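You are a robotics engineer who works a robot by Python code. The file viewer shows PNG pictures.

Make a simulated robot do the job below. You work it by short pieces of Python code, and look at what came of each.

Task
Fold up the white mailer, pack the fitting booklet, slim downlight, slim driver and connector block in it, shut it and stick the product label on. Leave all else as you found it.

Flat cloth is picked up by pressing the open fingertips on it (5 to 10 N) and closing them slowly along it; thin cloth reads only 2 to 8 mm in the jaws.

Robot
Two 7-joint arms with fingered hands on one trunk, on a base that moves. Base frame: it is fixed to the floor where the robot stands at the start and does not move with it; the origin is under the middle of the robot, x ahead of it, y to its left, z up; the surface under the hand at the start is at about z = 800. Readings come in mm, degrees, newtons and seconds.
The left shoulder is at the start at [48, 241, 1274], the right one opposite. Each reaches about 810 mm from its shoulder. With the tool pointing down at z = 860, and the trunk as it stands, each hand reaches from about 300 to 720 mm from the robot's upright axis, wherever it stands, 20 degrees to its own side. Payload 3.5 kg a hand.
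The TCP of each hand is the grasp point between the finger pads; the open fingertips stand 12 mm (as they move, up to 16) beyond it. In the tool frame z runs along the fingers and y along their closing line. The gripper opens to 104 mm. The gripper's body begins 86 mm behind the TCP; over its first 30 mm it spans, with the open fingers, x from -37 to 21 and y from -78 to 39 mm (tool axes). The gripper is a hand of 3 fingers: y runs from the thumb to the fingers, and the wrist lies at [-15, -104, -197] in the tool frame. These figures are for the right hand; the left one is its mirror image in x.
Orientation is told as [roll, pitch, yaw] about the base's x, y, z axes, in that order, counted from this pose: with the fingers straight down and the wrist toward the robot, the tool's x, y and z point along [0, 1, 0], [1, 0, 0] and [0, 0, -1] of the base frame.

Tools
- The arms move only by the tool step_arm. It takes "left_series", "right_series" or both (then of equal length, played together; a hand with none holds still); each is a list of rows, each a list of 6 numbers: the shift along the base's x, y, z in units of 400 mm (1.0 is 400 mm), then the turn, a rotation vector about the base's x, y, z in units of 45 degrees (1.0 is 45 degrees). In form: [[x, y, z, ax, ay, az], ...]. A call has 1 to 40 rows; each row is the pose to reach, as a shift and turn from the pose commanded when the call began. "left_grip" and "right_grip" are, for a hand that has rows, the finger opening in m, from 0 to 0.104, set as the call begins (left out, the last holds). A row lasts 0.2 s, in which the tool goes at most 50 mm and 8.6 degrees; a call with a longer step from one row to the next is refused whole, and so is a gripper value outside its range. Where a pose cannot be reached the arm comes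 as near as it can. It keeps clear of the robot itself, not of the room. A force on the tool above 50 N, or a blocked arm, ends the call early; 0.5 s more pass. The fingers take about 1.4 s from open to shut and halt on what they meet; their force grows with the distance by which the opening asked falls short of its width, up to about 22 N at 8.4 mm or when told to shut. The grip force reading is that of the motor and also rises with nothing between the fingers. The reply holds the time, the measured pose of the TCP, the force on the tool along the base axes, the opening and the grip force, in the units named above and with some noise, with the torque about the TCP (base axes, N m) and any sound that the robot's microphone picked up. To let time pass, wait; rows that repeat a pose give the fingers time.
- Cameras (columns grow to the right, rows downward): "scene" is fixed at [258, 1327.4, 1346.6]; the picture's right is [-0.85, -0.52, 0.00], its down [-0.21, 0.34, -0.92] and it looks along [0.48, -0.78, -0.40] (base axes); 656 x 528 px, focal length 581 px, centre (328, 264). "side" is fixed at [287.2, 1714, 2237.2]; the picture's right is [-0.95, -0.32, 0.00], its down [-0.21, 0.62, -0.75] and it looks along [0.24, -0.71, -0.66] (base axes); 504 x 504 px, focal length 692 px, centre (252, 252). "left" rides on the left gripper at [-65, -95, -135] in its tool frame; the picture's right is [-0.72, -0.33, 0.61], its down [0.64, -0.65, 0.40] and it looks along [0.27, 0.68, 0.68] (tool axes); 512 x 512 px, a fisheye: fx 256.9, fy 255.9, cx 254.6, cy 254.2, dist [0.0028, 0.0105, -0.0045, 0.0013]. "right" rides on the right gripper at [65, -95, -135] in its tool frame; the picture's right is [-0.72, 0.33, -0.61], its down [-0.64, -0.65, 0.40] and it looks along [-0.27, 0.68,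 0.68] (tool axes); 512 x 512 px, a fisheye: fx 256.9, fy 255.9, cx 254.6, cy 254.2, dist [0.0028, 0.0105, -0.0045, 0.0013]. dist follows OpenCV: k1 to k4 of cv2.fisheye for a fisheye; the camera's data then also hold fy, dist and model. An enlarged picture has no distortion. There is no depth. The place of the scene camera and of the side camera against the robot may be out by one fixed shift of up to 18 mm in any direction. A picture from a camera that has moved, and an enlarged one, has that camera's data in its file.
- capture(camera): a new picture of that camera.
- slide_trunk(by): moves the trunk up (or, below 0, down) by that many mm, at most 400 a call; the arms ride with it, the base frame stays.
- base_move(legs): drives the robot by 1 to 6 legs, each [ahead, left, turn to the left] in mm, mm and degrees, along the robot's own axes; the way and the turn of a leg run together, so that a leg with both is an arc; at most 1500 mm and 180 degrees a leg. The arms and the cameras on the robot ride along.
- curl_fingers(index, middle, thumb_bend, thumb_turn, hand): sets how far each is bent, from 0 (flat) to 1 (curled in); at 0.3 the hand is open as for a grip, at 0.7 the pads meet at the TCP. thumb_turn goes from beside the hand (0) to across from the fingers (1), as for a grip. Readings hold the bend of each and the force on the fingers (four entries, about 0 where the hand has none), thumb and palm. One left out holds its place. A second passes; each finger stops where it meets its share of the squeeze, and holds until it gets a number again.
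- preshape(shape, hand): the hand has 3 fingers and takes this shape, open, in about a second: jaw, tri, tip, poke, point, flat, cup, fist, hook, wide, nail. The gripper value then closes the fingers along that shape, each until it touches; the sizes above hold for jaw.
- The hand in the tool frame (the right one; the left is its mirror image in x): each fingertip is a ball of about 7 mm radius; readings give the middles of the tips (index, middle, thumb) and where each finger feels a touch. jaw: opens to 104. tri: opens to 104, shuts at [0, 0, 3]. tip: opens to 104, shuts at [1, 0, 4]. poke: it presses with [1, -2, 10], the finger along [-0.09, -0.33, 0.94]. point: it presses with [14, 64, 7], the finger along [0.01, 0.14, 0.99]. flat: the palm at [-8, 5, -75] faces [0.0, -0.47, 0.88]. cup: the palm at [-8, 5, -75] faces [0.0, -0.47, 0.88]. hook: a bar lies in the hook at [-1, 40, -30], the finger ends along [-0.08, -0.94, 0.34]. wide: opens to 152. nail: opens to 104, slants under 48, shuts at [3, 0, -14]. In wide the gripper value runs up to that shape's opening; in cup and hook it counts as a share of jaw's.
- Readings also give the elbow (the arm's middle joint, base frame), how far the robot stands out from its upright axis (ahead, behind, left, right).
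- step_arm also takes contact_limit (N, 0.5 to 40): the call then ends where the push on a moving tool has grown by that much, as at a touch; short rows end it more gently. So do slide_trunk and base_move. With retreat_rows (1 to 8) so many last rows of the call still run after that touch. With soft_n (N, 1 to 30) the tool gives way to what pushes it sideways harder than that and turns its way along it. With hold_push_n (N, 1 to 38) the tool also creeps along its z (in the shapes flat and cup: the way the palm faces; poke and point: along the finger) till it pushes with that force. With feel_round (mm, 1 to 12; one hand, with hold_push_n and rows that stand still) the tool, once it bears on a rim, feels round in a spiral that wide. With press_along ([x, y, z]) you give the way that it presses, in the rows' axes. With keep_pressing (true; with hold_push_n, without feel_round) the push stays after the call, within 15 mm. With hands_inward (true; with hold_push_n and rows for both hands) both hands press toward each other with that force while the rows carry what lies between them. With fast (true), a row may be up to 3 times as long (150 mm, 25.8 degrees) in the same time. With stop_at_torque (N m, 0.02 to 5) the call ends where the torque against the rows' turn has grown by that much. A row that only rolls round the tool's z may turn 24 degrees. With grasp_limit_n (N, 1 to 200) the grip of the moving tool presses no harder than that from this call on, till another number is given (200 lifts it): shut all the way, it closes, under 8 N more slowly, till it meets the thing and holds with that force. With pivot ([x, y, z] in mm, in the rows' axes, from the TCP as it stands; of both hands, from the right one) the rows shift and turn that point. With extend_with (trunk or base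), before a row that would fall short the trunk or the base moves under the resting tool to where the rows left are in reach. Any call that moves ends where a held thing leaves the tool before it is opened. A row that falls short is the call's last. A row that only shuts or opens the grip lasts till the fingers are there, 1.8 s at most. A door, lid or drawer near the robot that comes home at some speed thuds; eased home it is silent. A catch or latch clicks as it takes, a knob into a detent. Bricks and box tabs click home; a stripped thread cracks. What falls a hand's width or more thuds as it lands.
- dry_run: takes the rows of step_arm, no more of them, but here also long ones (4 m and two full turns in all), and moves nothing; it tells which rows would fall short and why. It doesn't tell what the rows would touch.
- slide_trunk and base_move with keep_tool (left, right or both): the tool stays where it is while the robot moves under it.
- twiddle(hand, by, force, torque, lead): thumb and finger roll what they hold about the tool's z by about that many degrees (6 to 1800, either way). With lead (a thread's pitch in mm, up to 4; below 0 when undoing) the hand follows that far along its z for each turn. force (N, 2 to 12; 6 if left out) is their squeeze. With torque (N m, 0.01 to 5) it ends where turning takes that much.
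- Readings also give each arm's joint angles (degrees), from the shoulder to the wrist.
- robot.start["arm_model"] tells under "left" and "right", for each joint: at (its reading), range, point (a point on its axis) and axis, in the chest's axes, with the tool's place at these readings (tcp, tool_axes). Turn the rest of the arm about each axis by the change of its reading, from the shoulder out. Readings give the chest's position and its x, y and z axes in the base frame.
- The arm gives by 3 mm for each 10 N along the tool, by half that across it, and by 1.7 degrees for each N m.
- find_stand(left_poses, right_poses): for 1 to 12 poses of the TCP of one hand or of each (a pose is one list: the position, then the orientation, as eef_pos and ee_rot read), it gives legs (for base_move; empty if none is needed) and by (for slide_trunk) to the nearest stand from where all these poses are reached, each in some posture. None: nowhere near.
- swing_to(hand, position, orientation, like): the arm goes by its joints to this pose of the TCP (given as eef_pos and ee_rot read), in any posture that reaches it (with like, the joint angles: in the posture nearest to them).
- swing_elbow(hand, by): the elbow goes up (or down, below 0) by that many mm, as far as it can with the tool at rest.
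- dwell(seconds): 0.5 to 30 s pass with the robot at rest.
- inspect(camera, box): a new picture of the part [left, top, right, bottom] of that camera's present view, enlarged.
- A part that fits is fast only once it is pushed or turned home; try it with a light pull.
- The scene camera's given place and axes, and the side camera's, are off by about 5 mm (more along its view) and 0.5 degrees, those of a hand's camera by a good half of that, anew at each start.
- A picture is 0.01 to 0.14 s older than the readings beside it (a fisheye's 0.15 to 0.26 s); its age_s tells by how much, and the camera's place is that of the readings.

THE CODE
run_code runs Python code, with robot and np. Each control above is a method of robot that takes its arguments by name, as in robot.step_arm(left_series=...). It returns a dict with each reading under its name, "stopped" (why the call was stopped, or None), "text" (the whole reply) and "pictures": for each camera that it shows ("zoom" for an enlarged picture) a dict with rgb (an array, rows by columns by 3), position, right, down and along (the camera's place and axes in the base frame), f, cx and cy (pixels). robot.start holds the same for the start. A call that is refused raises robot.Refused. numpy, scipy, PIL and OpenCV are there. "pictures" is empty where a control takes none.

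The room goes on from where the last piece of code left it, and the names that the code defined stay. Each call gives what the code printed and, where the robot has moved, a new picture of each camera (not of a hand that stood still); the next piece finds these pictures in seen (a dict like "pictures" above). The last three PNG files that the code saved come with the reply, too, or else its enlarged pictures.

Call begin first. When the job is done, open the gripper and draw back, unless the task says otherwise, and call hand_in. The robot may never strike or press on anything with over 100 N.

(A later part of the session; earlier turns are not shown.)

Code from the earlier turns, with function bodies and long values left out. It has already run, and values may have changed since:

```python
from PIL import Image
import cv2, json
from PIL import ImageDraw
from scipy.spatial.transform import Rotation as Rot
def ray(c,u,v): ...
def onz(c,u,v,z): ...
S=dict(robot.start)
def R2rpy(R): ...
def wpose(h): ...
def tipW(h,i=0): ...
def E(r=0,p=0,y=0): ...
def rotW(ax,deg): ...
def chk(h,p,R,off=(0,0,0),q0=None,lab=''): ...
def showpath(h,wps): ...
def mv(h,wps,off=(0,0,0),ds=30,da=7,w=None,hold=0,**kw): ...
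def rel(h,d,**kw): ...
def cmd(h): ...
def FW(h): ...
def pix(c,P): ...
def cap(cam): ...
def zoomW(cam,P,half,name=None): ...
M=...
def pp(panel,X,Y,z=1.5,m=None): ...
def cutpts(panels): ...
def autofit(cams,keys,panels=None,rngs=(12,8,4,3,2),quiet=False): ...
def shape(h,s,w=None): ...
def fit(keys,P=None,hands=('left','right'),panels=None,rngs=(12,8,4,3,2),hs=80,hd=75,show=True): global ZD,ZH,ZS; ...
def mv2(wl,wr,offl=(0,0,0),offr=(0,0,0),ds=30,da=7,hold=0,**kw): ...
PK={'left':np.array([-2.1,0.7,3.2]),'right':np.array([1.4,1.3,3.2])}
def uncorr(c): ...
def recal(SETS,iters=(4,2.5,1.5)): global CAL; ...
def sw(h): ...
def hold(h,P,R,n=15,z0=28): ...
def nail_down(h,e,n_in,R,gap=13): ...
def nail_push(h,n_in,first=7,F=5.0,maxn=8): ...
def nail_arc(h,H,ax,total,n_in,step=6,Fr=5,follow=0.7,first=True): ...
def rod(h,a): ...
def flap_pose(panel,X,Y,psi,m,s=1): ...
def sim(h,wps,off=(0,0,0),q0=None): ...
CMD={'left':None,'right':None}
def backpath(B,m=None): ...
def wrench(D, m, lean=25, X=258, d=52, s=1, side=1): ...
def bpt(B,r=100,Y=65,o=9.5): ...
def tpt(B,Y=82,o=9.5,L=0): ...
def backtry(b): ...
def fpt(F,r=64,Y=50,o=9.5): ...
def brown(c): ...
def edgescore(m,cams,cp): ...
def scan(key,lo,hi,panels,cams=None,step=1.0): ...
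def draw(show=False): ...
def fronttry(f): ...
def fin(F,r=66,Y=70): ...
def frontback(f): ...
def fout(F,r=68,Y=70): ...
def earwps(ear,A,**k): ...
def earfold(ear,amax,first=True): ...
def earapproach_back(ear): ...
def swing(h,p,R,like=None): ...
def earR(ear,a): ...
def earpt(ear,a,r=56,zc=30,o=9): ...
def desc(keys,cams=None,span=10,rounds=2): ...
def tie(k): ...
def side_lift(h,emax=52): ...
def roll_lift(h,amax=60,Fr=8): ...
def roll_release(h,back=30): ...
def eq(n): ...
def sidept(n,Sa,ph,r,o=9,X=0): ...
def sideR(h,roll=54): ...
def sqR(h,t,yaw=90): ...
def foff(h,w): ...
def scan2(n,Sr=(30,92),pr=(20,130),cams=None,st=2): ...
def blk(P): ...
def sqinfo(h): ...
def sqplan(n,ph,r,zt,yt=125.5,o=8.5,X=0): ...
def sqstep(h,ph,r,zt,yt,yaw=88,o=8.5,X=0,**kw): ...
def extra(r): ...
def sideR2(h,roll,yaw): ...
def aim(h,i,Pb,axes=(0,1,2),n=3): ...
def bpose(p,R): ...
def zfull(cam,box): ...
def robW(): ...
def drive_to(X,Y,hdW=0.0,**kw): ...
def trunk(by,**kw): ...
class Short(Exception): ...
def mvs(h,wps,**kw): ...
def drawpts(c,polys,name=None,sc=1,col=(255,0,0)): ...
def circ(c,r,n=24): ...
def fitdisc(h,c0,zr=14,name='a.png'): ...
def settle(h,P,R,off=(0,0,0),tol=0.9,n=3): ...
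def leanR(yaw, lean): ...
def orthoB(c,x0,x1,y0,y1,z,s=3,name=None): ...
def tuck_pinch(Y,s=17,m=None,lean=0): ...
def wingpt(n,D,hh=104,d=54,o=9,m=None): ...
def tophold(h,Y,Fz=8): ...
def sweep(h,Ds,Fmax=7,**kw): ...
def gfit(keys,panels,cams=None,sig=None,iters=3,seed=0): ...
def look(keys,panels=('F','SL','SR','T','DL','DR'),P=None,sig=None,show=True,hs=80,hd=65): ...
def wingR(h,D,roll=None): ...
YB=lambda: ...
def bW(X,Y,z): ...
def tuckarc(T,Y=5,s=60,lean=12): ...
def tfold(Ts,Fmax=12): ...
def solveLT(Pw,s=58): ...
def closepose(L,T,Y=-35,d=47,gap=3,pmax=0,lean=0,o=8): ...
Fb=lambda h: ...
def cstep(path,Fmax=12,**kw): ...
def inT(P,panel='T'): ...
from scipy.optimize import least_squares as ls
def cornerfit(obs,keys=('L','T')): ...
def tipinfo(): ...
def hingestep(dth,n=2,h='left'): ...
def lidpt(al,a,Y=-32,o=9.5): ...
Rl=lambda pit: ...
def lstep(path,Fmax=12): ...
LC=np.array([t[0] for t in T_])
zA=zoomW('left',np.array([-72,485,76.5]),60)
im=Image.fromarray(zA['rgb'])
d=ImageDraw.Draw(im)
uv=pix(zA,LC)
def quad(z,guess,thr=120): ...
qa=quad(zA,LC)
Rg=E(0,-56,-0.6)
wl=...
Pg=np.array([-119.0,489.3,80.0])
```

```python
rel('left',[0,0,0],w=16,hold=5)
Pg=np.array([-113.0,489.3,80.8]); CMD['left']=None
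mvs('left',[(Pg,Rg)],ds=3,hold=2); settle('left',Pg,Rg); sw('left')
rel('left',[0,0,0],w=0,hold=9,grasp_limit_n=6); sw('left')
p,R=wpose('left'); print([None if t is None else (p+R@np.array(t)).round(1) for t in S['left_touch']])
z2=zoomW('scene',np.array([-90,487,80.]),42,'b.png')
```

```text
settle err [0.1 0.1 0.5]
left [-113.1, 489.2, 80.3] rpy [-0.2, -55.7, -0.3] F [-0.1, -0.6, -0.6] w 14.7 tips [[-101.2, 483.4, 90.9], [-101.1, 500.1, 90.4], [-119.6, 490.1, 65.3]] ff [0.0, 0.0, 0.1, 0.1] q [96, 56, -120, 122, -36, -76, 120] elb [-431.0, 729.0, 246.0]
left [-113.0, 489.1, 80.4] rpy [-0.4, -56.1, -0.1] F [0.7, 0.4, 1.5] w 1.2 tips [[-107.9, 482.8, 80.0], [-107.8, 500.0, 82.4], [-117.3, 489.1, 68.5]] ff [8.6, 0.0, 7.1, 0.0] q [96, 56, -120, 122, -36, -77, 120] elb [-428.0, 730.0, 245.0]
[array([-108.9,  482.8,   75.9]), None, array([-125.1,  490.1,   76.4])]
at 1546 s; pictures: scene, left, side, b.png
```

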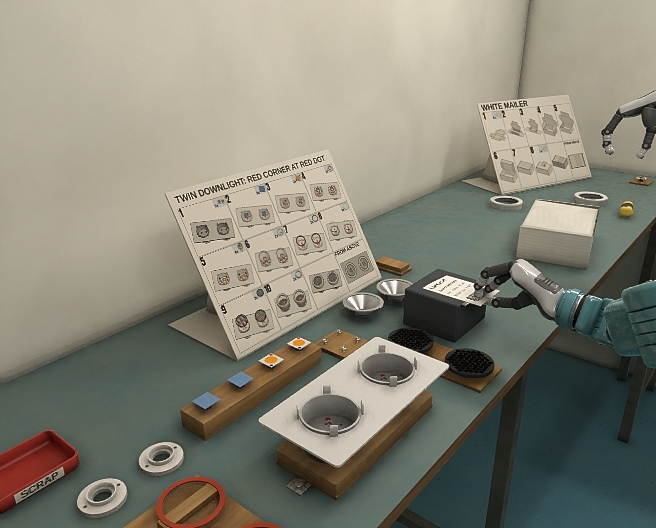

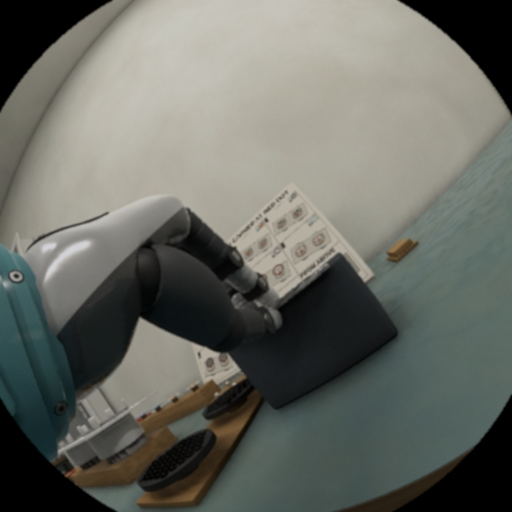

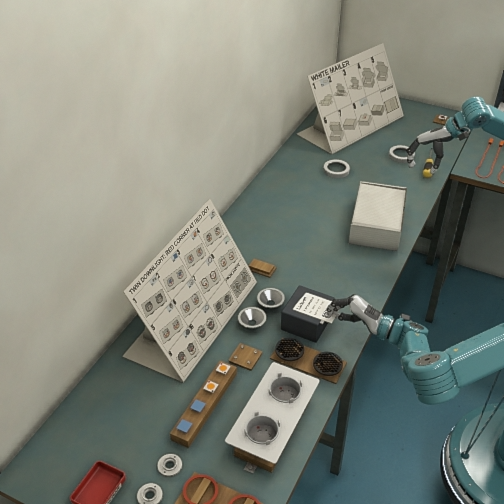

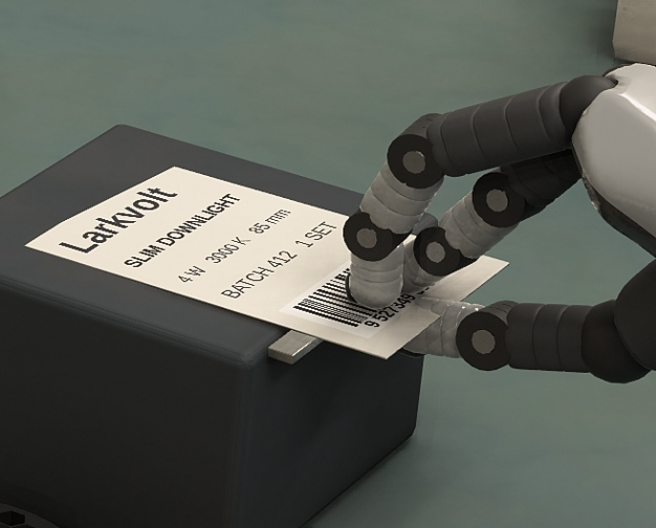

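```python
for d in ([-2,0,2],[-2,0,3],[-3,0,4],[-3,0,5],[-3,0,6]):
    r=rel('left',d,ds=2,hold=2)
    p,R=wpose('left'); print(p.round(1),FW('left').round(1),S['left_finger forces'],S['left_grip_width'],[None if t is None else np.round(t,1).tolist() for t in S['left_touch']])
    if r['stopped'] or np.linalg.norm(FW('left'))>6: break
z2=zoomW('scene',np.array([-90,487,80.]),42,'b.png'); z3=zoomW('side',np.array([-90,487,80.]),32,'a.png')
```

```text
[-115.6  490.6   82.6] [ 0.4 -0.8  0.8] [7.8, 0.0, 0.0, 0.0, 6.8, 0.1] 1.2 [[-6.0, -0.3, 6.3], None, [-0.6, -10.7, -6.3]]
[-117.4  489.6   85.8] [0.5 0.1 2. ] [7.5, 0.1, 0.0, 0.1, 6.6, 0.0] 0.0 [[-6.3, -0.7, 5.8], None, [0.0, -10.3, -7.3]]
[-121.4  489.1   91.4] [ 0.1 -0.7  2.2] [6.6, 0.1, 0.1, 0.0, 5.9, 0.1] 0.0 [[-6.2, -2.6, 5.9], None, [-0.8, -9.2, -6.5]]
[-124.8  490.1   94.8] [-0.3 -0.4  1.5] [7.1, 0.2, 0.0, 0.1, 6.6, 0.0] 0.0 [[-6.0, -0.8, 5.5], None, [-0.2, -7.8, -5.9]]
[-126.1  489.    99. ] [ 1.6 -0.1  0.5] [5.8, 0.4, 0.0, 0.0, 5.7, 0.0] 0.0 [[-5.8, -1.9, 6.0], [11.3, -0.4, 5.2], [0.2, -6.2, -4.1]]
at 1551 s; pictures: scene, left, side, b.png, a.png
```

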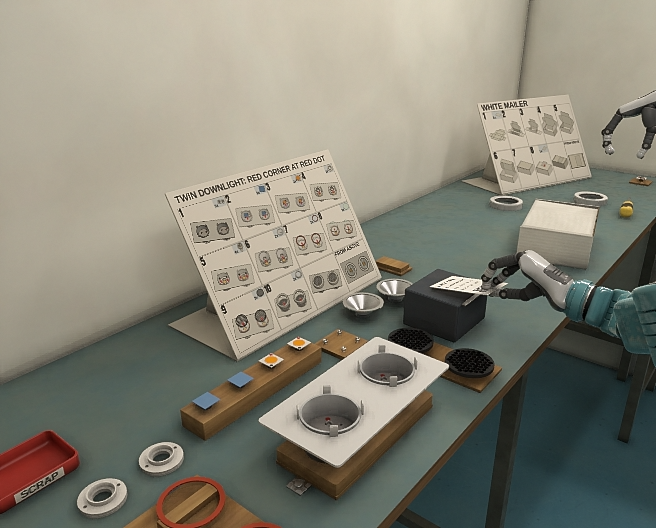

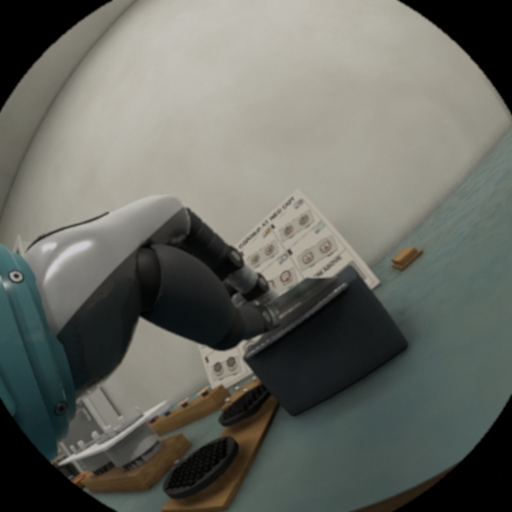

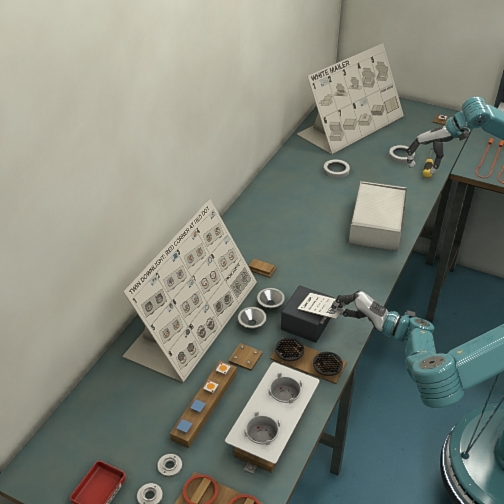

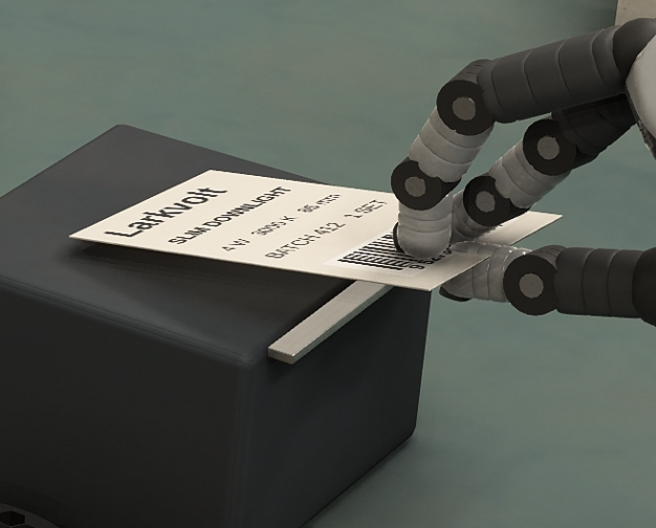

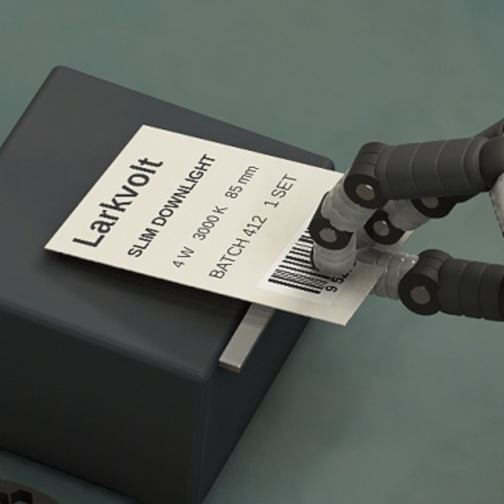

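```python
for d in ([0,0,10],[1,0,10],[2,0,12],[2,0,14],[0,0,30]):
    r=rel('left',d,ds=4,hold=1)
    p,R=wpose('left'); print(p.round(1),FW('left').round(1),S['left_finger forces'],S['left_grip_width'],[None if t is None else np.round(t,1).tolist() for t in S['left_touch']])
    if r['stopped'] or np.linalg.norm(FW('left'))>6: break
z2=zoomW('scene',np.array([-80,487,150.]),42,'b.png'); z3=zoomW('side',np.array([-80,487,150.]),32,'a.png')
```

```text
[-126.2  490.6  108.4] [ 0.3 -0.5 -0.1] [4.1, 0.6, 0.0, 0.0, 4.7, 0.0] 0.0 [[-6.5, -2.9, 5.3], [12.0, -0.8, 4.9], [-0.5, -4.3, -0.5]]
[-125.1  488.8  119.5] [ 0.8 -1.1  0.1] [3.9, 0.8, 0.0, 0.0, 4.5, 0.1] 0.0 [[-6.0, -3.2, 5.3], [11.4, -2.0, 4.4], [-1.1, -3.9, 0.8]]
[-123.7  490.2  131.8] [0.4 0.3 0.2] [3.5, 1.0, 0.0, 0.0, 4.4, 0.1] 0.0 [[-5.3, -3.5, 4.2], [11.5, -0.5, 3.4], [-1.0, -2.8, 1.8]]
[-121.5  490.4  146.3] [-0.7  0.4  0.5] [3.4, 1.1, 0.1, 0.1, 4.7, 0.0] 0.0 [[-5.3, -3.2, 3.7], [12.2, -1.0, 1.7], [-0.8, -3.6, 2.0]]
[-120.9  488.2  177.1] [ 0.4 -0.1  0.1] [3.3, 1.2, 0.0, 0.1, 4.4, 0.1] 0.0 [[-5.5, -2.8, 3.8], [12.5, -1.4, 2.3], [-0.6, -2.5, 1.6]]
at 1557 s; pictures: scene, left, side, b.png, a.png
```

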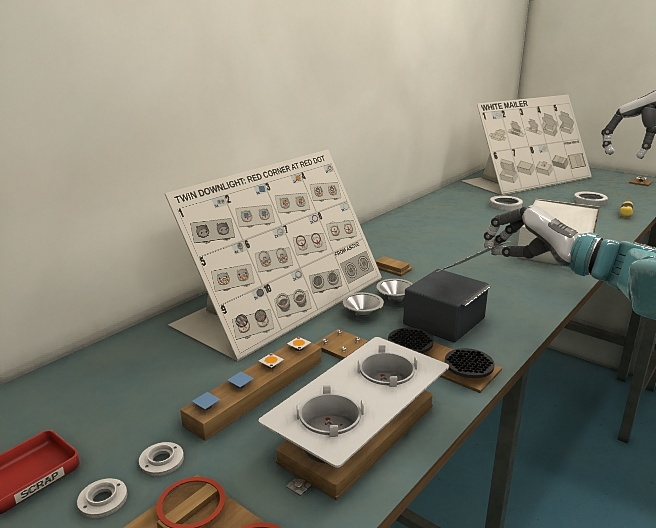

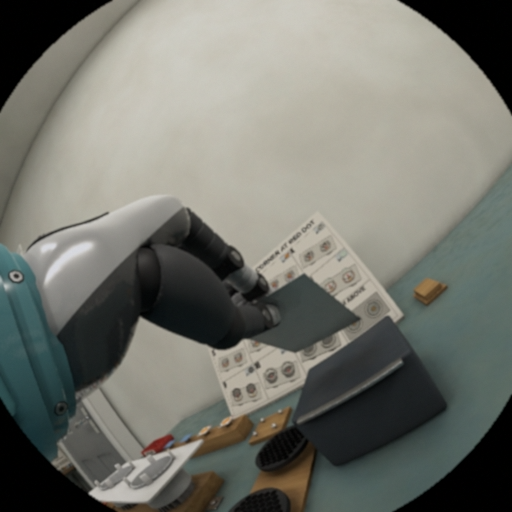

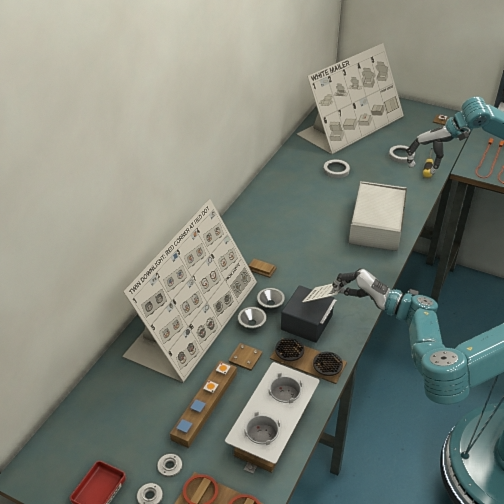

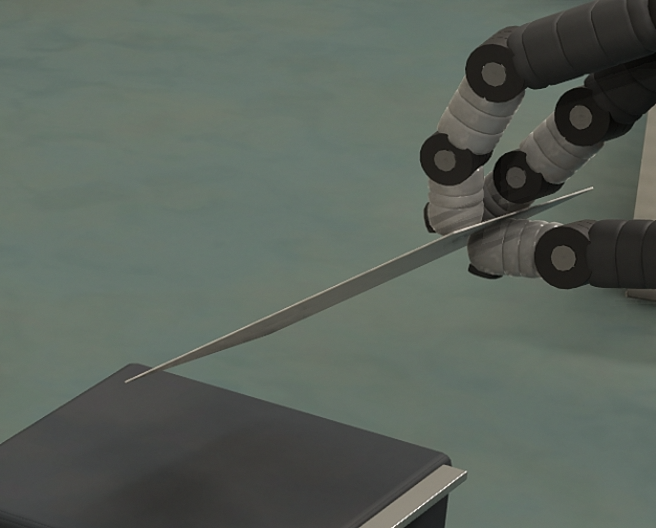

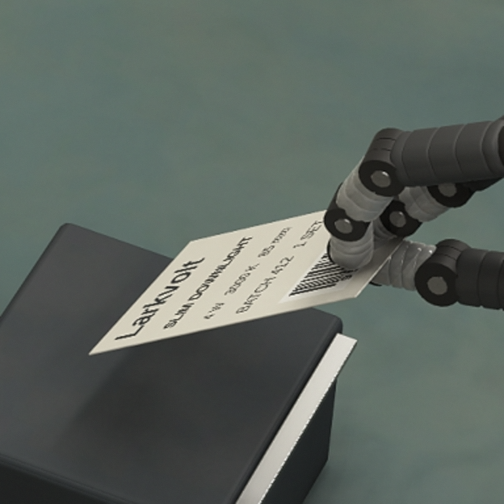

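```python
cl=cap('left')
LM=np.array([[57,-38,0],[-57,-38,0],[-57,38,0],[57,38,0.]])
def labfit(obs,x0,w=None):
    def f(x):
        Q=LM@Rot.from_rotvec(x[3:]).as_matrix().T+x[:3]; out=[]
        for c,i,uv in obs:
            d=ray(c,*uv); v=Q[i]-c['position']; e=v-d*(v@d); out+=list(e*(1.5 if c['cam'] in('left','right') else 1))
        return np.array(out)
    r=ls(f,x0); print('res',np.linalg.norm(r.fun.reshape(-1,3),axis=1).round(1)); return r.x[:3],Rot.from_rotvec(r.x[3:]).as_matrix()
zl=zoomW('left',np.array([-80,487,150.]),75,'a.png')
Pc,Rc=labfit([(z2,3,(125,382)),(z2,1,(593,188)),(z3,0,(191,240)),(z3,3,(89,354)),(z3,2,(355,297)),(cl,0,(360,318)),(cl,3,(297,352)),(cl,1,(303,274))],[-80,487,150,0,.6,0])
print(Pc.round(1),Rot.from_matrix(Rc).as_euler('xyz',degrees=True).round(1)); Q=LM@Rc.T+Pc; print(Q.round(1))
p,R=wpose('left'); print('tool',((Q-p)@R).round(1))
im=Image.fromarray(zl['rgb']); d=ImageDraw.Draw(im); uv=pix(zl,Q); d.line([tuple(u) for u in list(uv)+[uv[0]]],fill='red'); im.save('a.png')
```

```text
res [1.6 1.2 1.7 1.2 2.1 2.8 2.3 2.4]
[-86.5 486.5 144.6] [ 8.4 36.6 -0.9]
[[ -44.6  448.2  106.2]
 [-136.2  449.7  174.1]
 [-128.3  524.7  183.1]
 [ -36.8  523.3  115.1]]
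tool [[-39.  -15.9 103.3]
 [-38.7 -10.9 -10.6]
 [ 36.4   0.7  -9.9]
 [ 36.1  -4.3 104. ]]
at 1557 s; pictures: a.png
```

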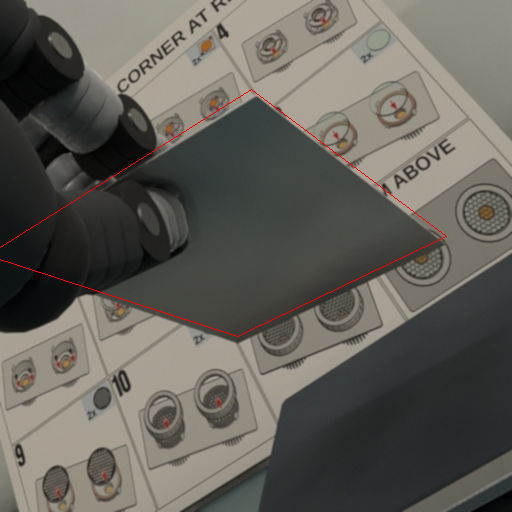

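```python
p,R=wpose('left'); LT_p=R.T@(Pc-p); LT_R=R.T@Rc
mvs('left',[(p+[-10,0,45],R)],ds=8)
shape('right','poke',0); CMD['right']=None
rp,_=robW(); d=np.array([rp[0]+715,rp[1]+150,0.])
def Rpress(yw=40,roll=20): return rotW([0,0,1],M['yaw']+yw)@rod('right',roll)
for yw,roll in [(40,20),(30,25),(50,10)]:
    chk('right',bW(45,-19,88)+d,Rpress(yw,roll),PK['right'],lab=str((yw,roll)))
Rlab=rotW([0,0,1],M['yaw'])@rotW([0,1,0],36.6); Rtool=Rlab@LT_R.T; print(R2rpy(Rtool))
for z in (200,140,100): chk('left',bW(-40,-19,z)+d,Rtool,lab=str(z))
wr=[(bW(20,-170,200)+d,Rpress(20,20))]
sim('right',wr,PK['right']); showpath('right',wr)
```

```text
(40, 20) right err 19.2 7.7 q [ 98. -17. -64.  11.  96. -58. -27.] elbow [-338.  124.  277.] wrist [-78. 227. 265.]
(30, 25) right err 13.3 5.3 q [ 98. -16. -65.  11.  96. -56. -17.] elbow [-338.  121.  273.] wrist [-77. 222. 259.]
(50, 10) right err 19.5 7.9 q [ 99. -19. -62.  11.  89. -59. -38.] elbow [-341.  132.  282.] wrist [-84. 242. 276.]
[-12.23359284 -54.94163349  28.65342404]
200 left err 0.0 0.0 q [  89.   22.  -89.  118.  -17. -114.   93.] elbow [-336.  581.  219.] wrist [-334.  302.  223.]
140 left err 0.0 0.0 q [  89.   22. -100.  114.  -18. -114.  104.] elbow [-337.  577.  210.] wrist [-334.  302.  163.]
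100 left err 0.0 0.0 q [  88.   20. -106.  110.  -18. -114.  112.] elbow [-337.  570.  204.] wrist [-334.  302.  123.]
[-25. 222. 200.] [20.  0. 33.] err 0.0 0.0 q [103.   7. -56.  39.  83. -74.   1.] elb [-318.   -2.  301.] wr [-68.  93. 383.]
[-25. 222. 200.] [20.  0. 33.] cam [-113.  182.  349.] wrist [-68.  97. 380.]
at 1561 s; pictures: scene, right, left, side
```

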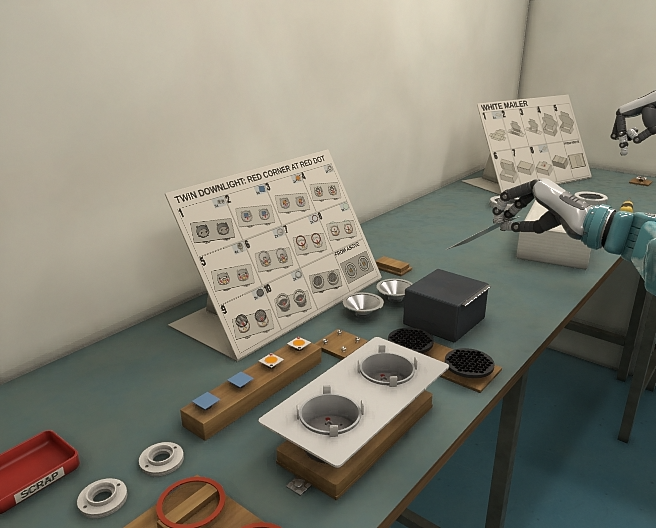

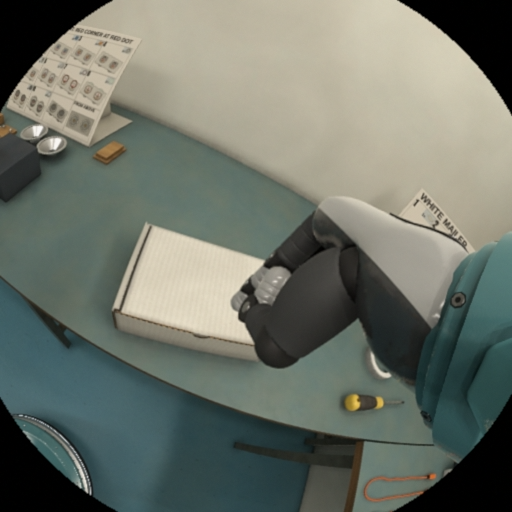

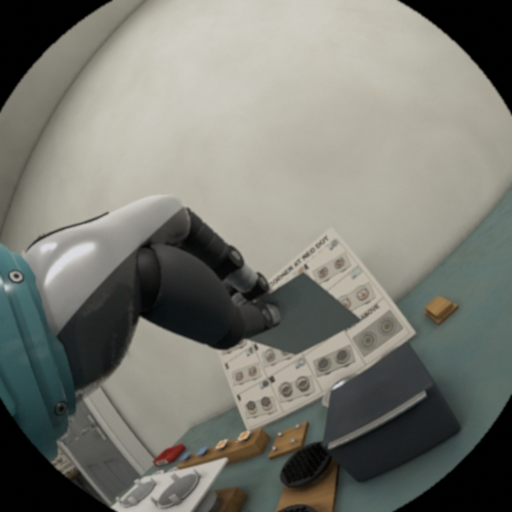

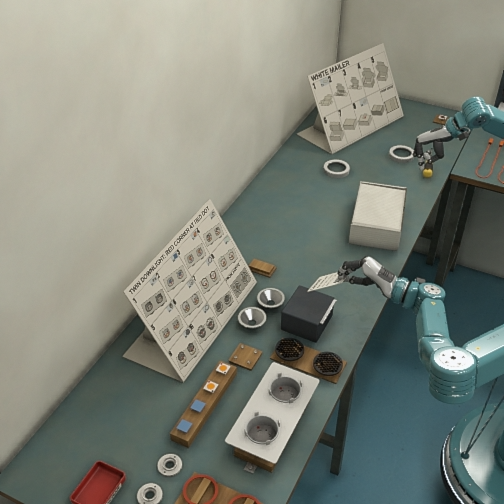

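```python
for X,Y in [(-690,-140),(-675,-160)]:
    d=np.array([rp[0]-X,rp[1]-Y,0.]); print(X,Y)
    for yw,roll in [(10,30),(20,30),(0,30)]:
        chk('right',bW(45,-19,88)+d,Rpress(yw,roll),PK['right'],lab=str((yw,roll)))
    for z in (200,100): chk('left',bW(-40,-19,z)+d,Rtool,lab=str(z))
    chk('left',bW(-110,-19,105)+d,Rtool,lab='back')
```

```text
-690 -140
(10, 30) right err 0.0 0.0 q [ 89.  -0. -65.  51.  72. -54.  30.] elbow [-326.   39.  223.] wrist [-113.  217.  253.]
(20, 30) right err 0.1 0.0 q [ 90.  -6. -58.  35.  81. -58.   6.] elbow [-327.   69.  236.] wrist [-86. 211. 253.]
(0, 30) right err 0.0 0.0 q [ 88.   3. -68.  61.  61. -54.  51.] elbow [-326.   25.  218.] wrist [-137.  229.  253.]
200 left err 0.0 0.0 q [  76.   19.  -77.  121.  -31. -114.   79.] elbow [-353.  564.  159.] wrist [-359.  292.  223.]
100 left err 0.0 0.0 q [  76.   20.  -95.  113.  -31. -114.   99.] elbow [-360.  570.  150.] wrist [-359.  292.  123.]
back left err 0.0 0.0 q [  56.   16.  -83.  122.  -54. -114.   78.] elbow [-415.  549.   71.] wrist [-427.  276.  128.]
-675 -160
(10, 30) right err 0.0 0.0 q [ 88.  -1. -66.  54.  70. -54.  35.] elbow [-327.   44.  221.] wrist [-128.  237.  253.]
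(20, 30) right err 0.0 0.0 q [ 89.  -6. -61.  41.  80. -57.  12.] elbow [-328.   69.  230.] wrist [-101.  231.  253.]
(0, 30) right err 0.0 0.0 q [ 88.   1. -69.  63.  58. -54.  56.] elbow [-327.   33.  216.] wrist [-152.  249.  253.]
200 left err 0.0 0.0 q [  72.   22.  -75.  127.  -34. -114.   75.] elbow [-365.  580.  145.] wrist [-374.  312.  223.]
100 left err 0.0 0.0 q [  72.   24.  -93.  118.  -35. -114.   96.] elbow [-373.  591.  139.] wrist [-374.  312.  123.]
back left err 0.0 0.0 q [  53.   20.  -83.  127.  -57. -114.   77.] elbow [-428.  568.   65.] wrist [-442.  296.  128.]
at 1561 s; pictures: none, as the robot has not moved
```

```python
d=np.array([rp[0]+700,rp[1]+145,0.])
mvs('right',[(bW(10,-190,210)+d,Rpress(5,30))],off=PK['right']); sw('right')
drive_to(-700,-145,0.0); sw('left'); sw('right')
look(['x','y','yaw'],panels=('F','SL','SR'),P=bW(0,0,90),sig=1.0,hs=65,hd=55)
```

```text
right [-45.0, 193.3, 212.8] rpy [30.2, -0.1, 18.2] F [-0.0, 0.2, -0.2] w 0.3 tips [[-46.0, 196.0, 211.6], [-39.5, 162.0, 248.9], [-42.7, 177.3, 251.3]] ff [0.0, 0.0, 0.0, 0.1] q [96, 22, -56, 66, 81, -69, 29] elb [-335.0, -79.0, 270.0]
stop None [] (array([-693.5823407 , -143.65969049]), -0.20000000000000018) chest [-612. -142.  293.]
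left [-105.3, 92.8, 221.5] rpy [-0.3, -55.9, 0.1] F [0.9, 0.2, 0.7] w 0.0 tips [[-99.8, 87.0, 222.4], [-101.0, 104.2, 223.4], [-108.0, 93.1, 214.1]] ff [3.1, 1.9, 4.9, 0.1] q [113, 65, -111, 137, -13, -73, 103] elb [-440.0, 359.0, 303.0]
right [-17.5, -202.7, 212.9] rpy [30.2, -0.2, 18.4] F [-0.3, -0.7, 0.2] w 0.3 tips [[-18.5, -200.0, 211.7], [-12.0, -234.0, 249.0], [-15.1, -218.7, 251.4]] ff [0.0, 0.1, 0.0, 0.0] q [96, 22, -56, 66, 81, -70, 29] elb [-303.0, -476.0, 269.0]
{'x': -75.6, 'y': -21.4, 'yaw': 13.2} score 41.4
at 1568 s; pictures: scene, right, left, side, a.png, b.png, c.png
```

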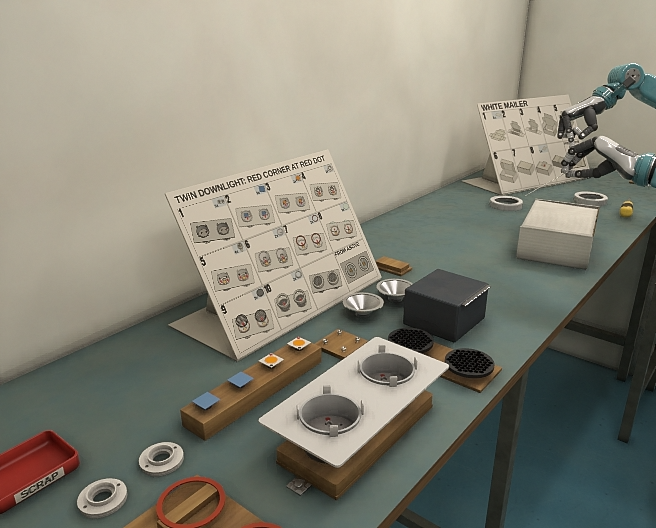

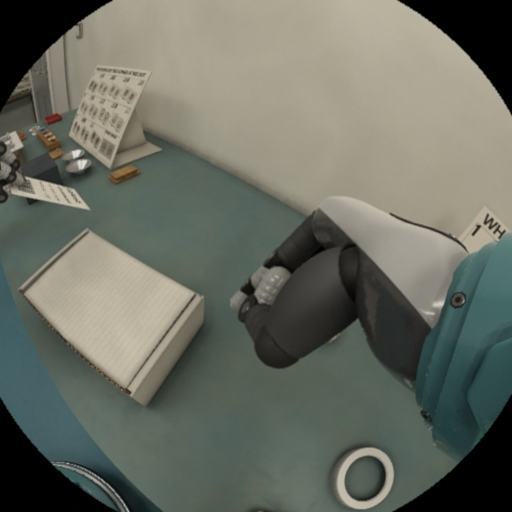

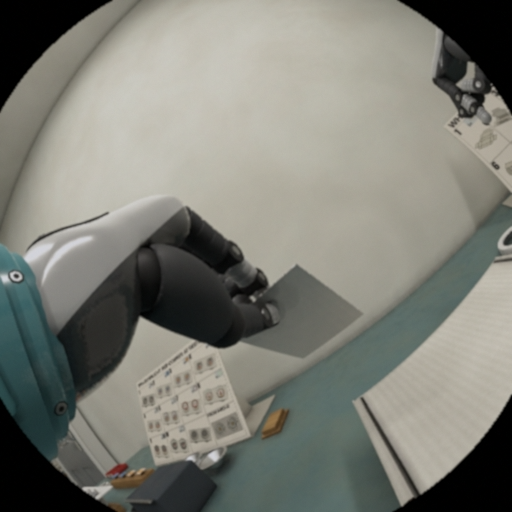

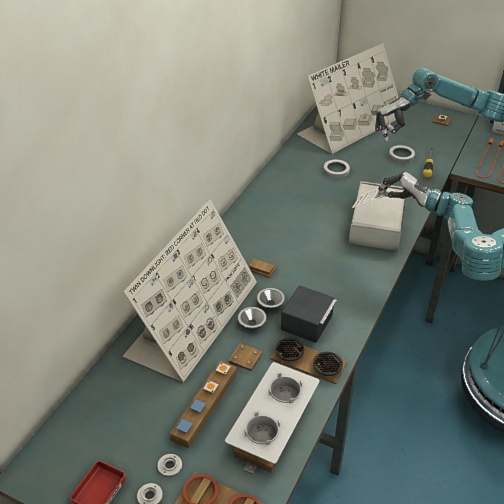

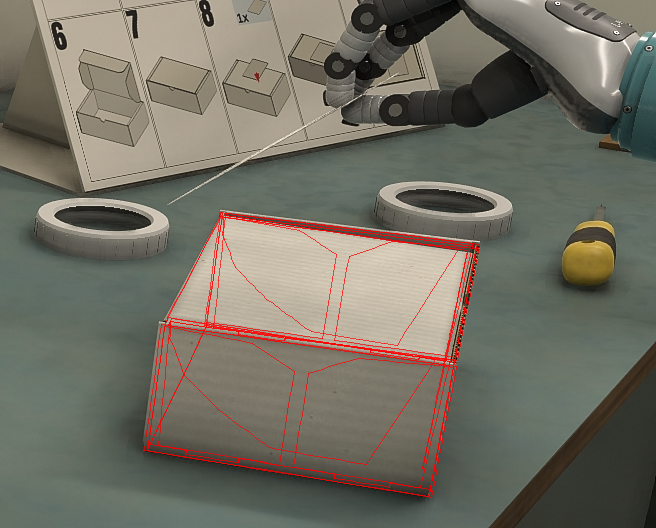

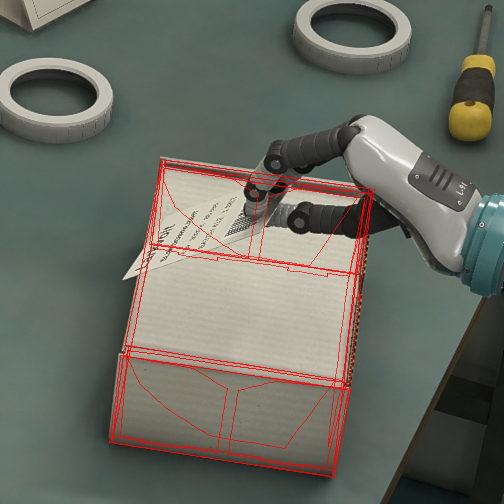

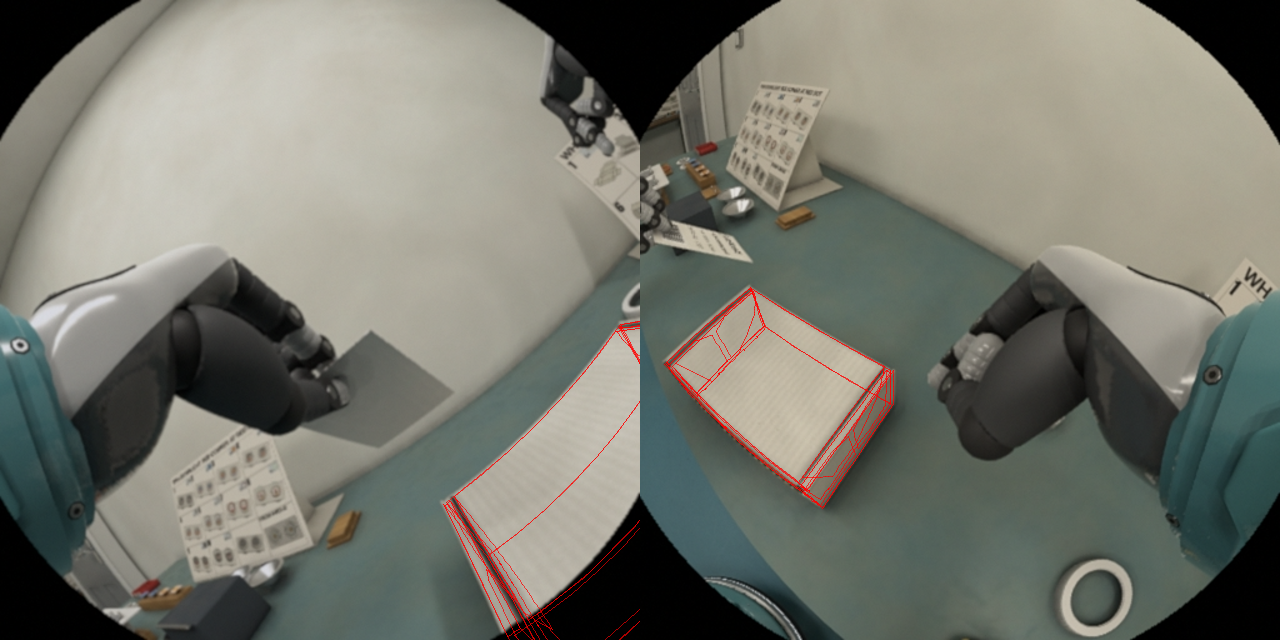

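```python
p,R=wpose('left'); print(S['left_touch'])
Q=LM@(R@LT_R).T+(p+R@LT_p)
zl=zoomW('left',Q.mean(0),80); zr=zoomW('right',Q.mean(0),55); zs=zoomW('side',Q.mean(0),26)
ims=[]
for z in (zl,zr,zs):
    im=Image.fromarray(z['rgb']); d=ImageDraw.Draw(im); uv=pix(z,Q); d.line([tuple(u) for u in list(uv)+[uv[0]]],fill='red'); ims.append(im)
for im,n in zip(ims,'abc'): im.save(n+'.png')
```

```text
[[-6.5, -2.3, 3.4], [11.3, -2.0, 1.7], [0.0, -1.8, 3.3]]
at 1568 s; pictures: a.png, b.png, c.png
```

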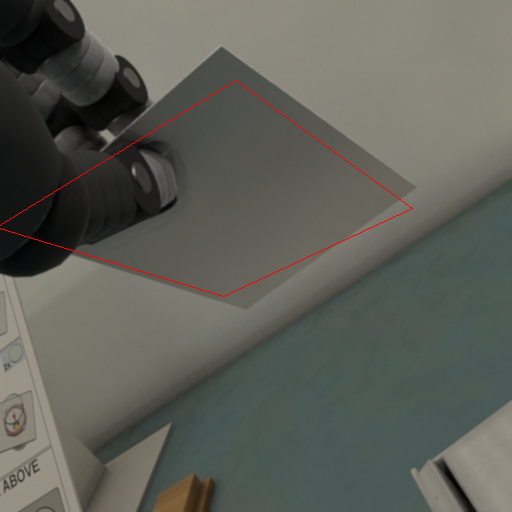

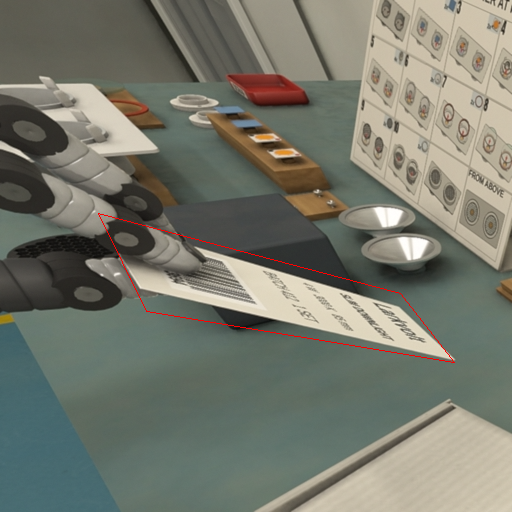

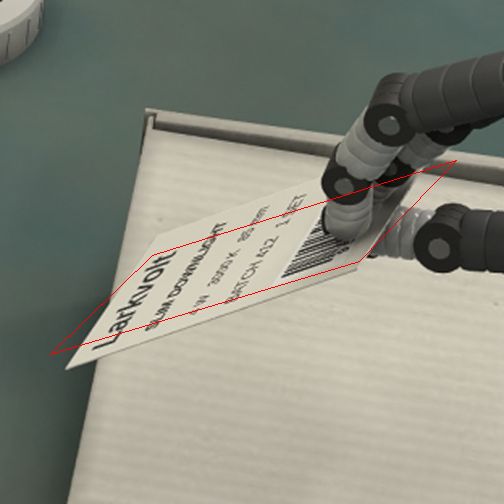

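```python
Pc,Rc=labfit([(zl,1,(221,47)),(zl,0,(416,188)),(zl,3,(247,309)),(zr,0,(455,361)),(zr,3,(401,301)),(zr,1,(136,287)),(zs,3,(66,369)),(zs,0,(158,234)),(zs,2,(357,268))],list(Q.mean(0))+[0,.6,0])
print(Pc.round(1),Rot.from_matrix(Rc).as_euler('xyz',degrees=True).round(1)); Q=LM@Rc.T+Pc
p,R=wpose('left'); print('tool',((Q-p)@R).round(1))
LT_p=R.T@(Pc-p); LT_R=R.T@Rc; FE=LT_p+LT_R@[57,0,0]
tilt=Rot.from_matrix(Rc).as_euler('xyz',degrees=True)[1]
Rlab=rotW([0,0,1],M['yaw'])@rotW([0,1,0],tilt); Rtool=Rlab@LT_R.T; print(R2rpy(Rtool))
M.update(x=-74.5,y=-22.5)
wl=[(bW(58,-19,160),Rtool),(bW(58,-19,104),Rtool)]
sim('left',wl,FE)
CMD['left']=None
mvs('left',wl,off=FE,ds=15,da=4,hold=2); sw('left')
p,R=wpose('left'); Q=LM@(R@LT_R).T+(p+R@LT_p)
zl=zoomW('left',Q.mean(0),100); zr=zoomW('right',bW(10,-10,90),95); zs=zoomW('side',bW(0,0,90),45)
BT=np.array([bW(78,118.5,80.5),bW(78,-118.5,80.5),bW(-78,-118.5,80.5),bW(-78,118.5,80.5)])
for z,n in zip((zl,zr,zs),'abc'):
    im=Image.fromarray(z['rgb']); d=ImageDraw.Draw(im)
    for poly,col in((Q,'red'),(BT,'blue')):
        uv=pix(z,poly); d.line([tuple(u) for u in list(uv)+[uv[0]]],fill=col)
    im.save(n+'.png')
```

```text
res [2.3 0.2 3.4 1.1 4.1 2.1 1.8 0.8 1. ]
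[-71.1  88.8 190.9] [-1.  39.1 -3.8]
tool [[-44.2 -12.  100.5]
 [-39.1  -1.9 -13. ]
 [ 36.8  -0.4  -9.4]
 [ 31.7 -10.4 104. ]]
[  0.93344151 -55.93873734  15.31881355]
[-14. -28. 160.] [  1. -56.  15.] err 0.0 0.0 q [ 107.   22. -101.  119.   -1. -114.   99.] elb [-302.  184.  300.] wr [-308.  -91.  251.]
[-14. -28. 104.] [  1. -56.  15.] err 0.0 0.0 q [ 101.   21. -107.  117.   -7. -114.  104.] elb [-300.  179.  269.] wr [-308.  -91.  195.]
left [-90.8, -44.7, 171.7] rpy [0.8, -55.8, 15.4] F [0.3, -0.5, 0.0] w 0.0 tips [[-83.9, -48.8, 172.5], [-89.8, -32.6, 173.7], [-93.5, -45.1, 164.3]] ff [3.0, 1.8, 4.9, 0.1] q [102, 20, -107, 117, -6, -114, 105] elb [-298.0, 175.0, 270.0]
at 1571 s; pictures: scene, left, side, a.png, b.png, c.png
```

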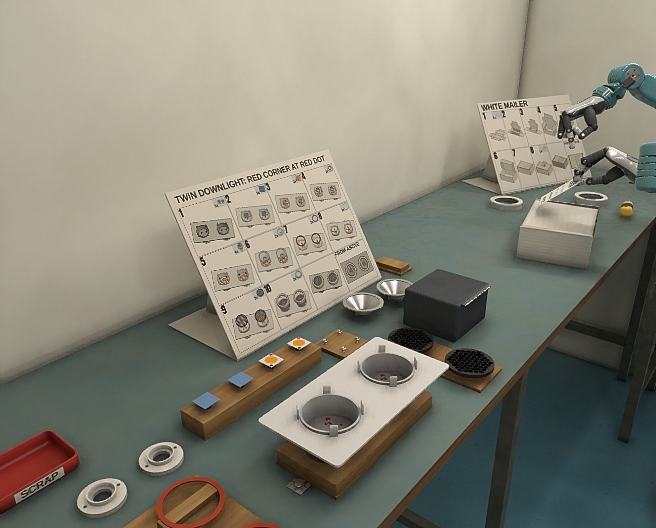

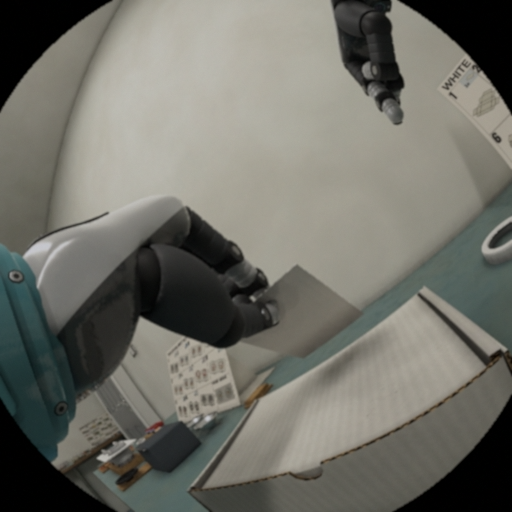

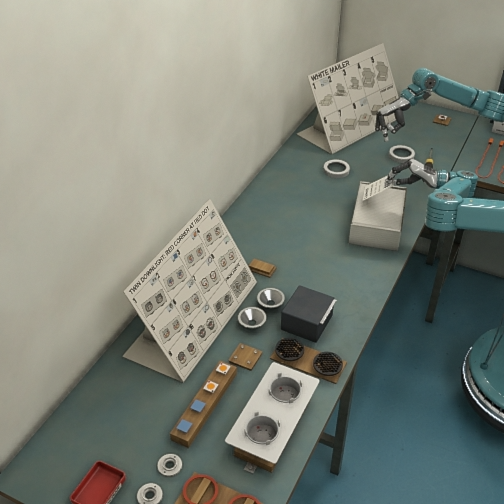

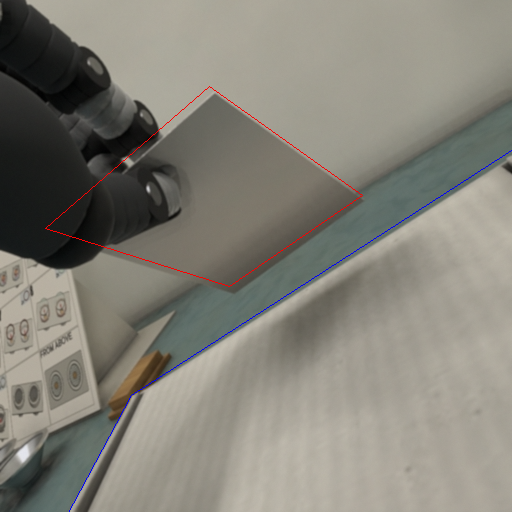

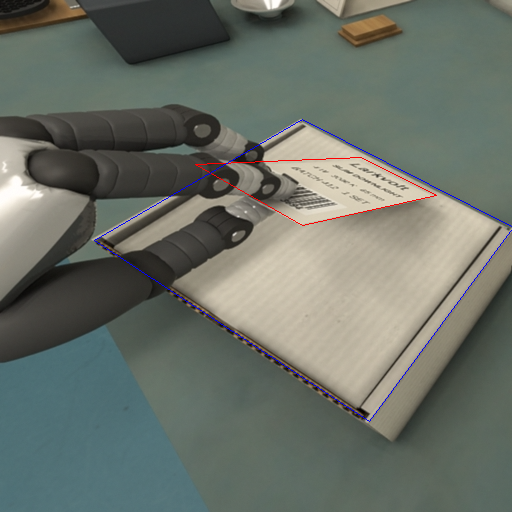

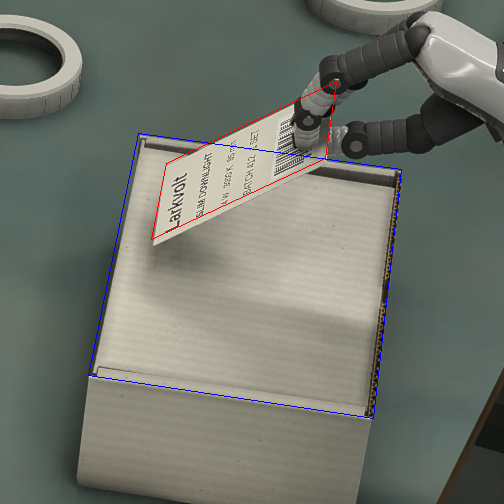

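```python
Cp=np.array([0,-2.5,2.5])
mvs('left',[(bW(58,-20,83),Rtool)],off=FE,ds=4,hold=2)
p,R=cmd('left'); C0=blk(p+R@Cp); rad=np.hypot(58-C0[0],C0[2]-80); print(C0,rad,np.degrees(np.arctan2(C0[2]-80,58-C0[0])))
def lay(ths):
    for th in ths:
        r=mv('left',[(bW(58-rad*np.cos(np.radians(th)),C0[1],80+rad*np.sin(np.radians(th))),Rtool)],off=Cp,ds=3,hold=1)
        print(th,Fb('left'),S['left_finger forces'],[None if t is None else np.round(t,1).tolist() for t in S['left_touch']],blk(tipW('left',2)).round(1))
        if r['stopped'] or np.linalg.norm(FW('left'))>5: break
lay([38,34,29,24,20])
zl=zoomW('left',bW(10,-20,95),100,'a.png'); zr=zoomW('right',bW(10,-10,90),95,'b.png'); zs=zoomW('side',bW(0,0,90),45,'c.png')
```

```text
[-19.96386523 -18.26368513 146.09198275] 102.20819177487668 40.28880573092955
38 [-0.1  0.5  0.1] [3.0, 1.8, 0.0, 0.0, 4.9, 0.1] [[-6.1, -1.9, 4.0], [11.2, -2.2, 1.3], [-0.4, -1.6, 2.8]] [-26.6 -20.  138.1]
34 [-0.3 -0.2  0.4] [2.9, 1.9, 0.0, 0.1, 5.0, 0.1] [[-5.5, -2.2, 4.4], [10.8, -1.5, 3.2], [0.2, -1.2, 2.3]] [-28.5 -19.4 133. ]
29 [-0.  -0.1  1.2] [3.1, 2.0, 0.0, 0.0, 4.9, 0.2] [[-5.9, -1.6, 3.7], [10.4, -1.8, 3.6], [0.3, -3.0, 2.5]] [-34.8 -18.8 123.3]
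24 [ 0.   0.1 -0.2] [3.3, 1.9, 0.1, 0.0, 5.0, 0.0] [[-5.4, -1.4, 4.3], [10.8, -1.8, 4.4], [-0.1, -3.2, 0.7]] [-39.1 -19.3 119. ]
20 [-0.1 -0.4 -0.1] [3.5, 1.8, 0.0, 0.0, 5.1, 0.1] [[-5.9, -2.2, 5.1], [11.4, -2.2, 4.0], [0.3, -3.2, 0.8]] [-41.6 -20.5 109.7]
at 1578 s; pictures: scene, left, side, a.png, b.png, c.png
```

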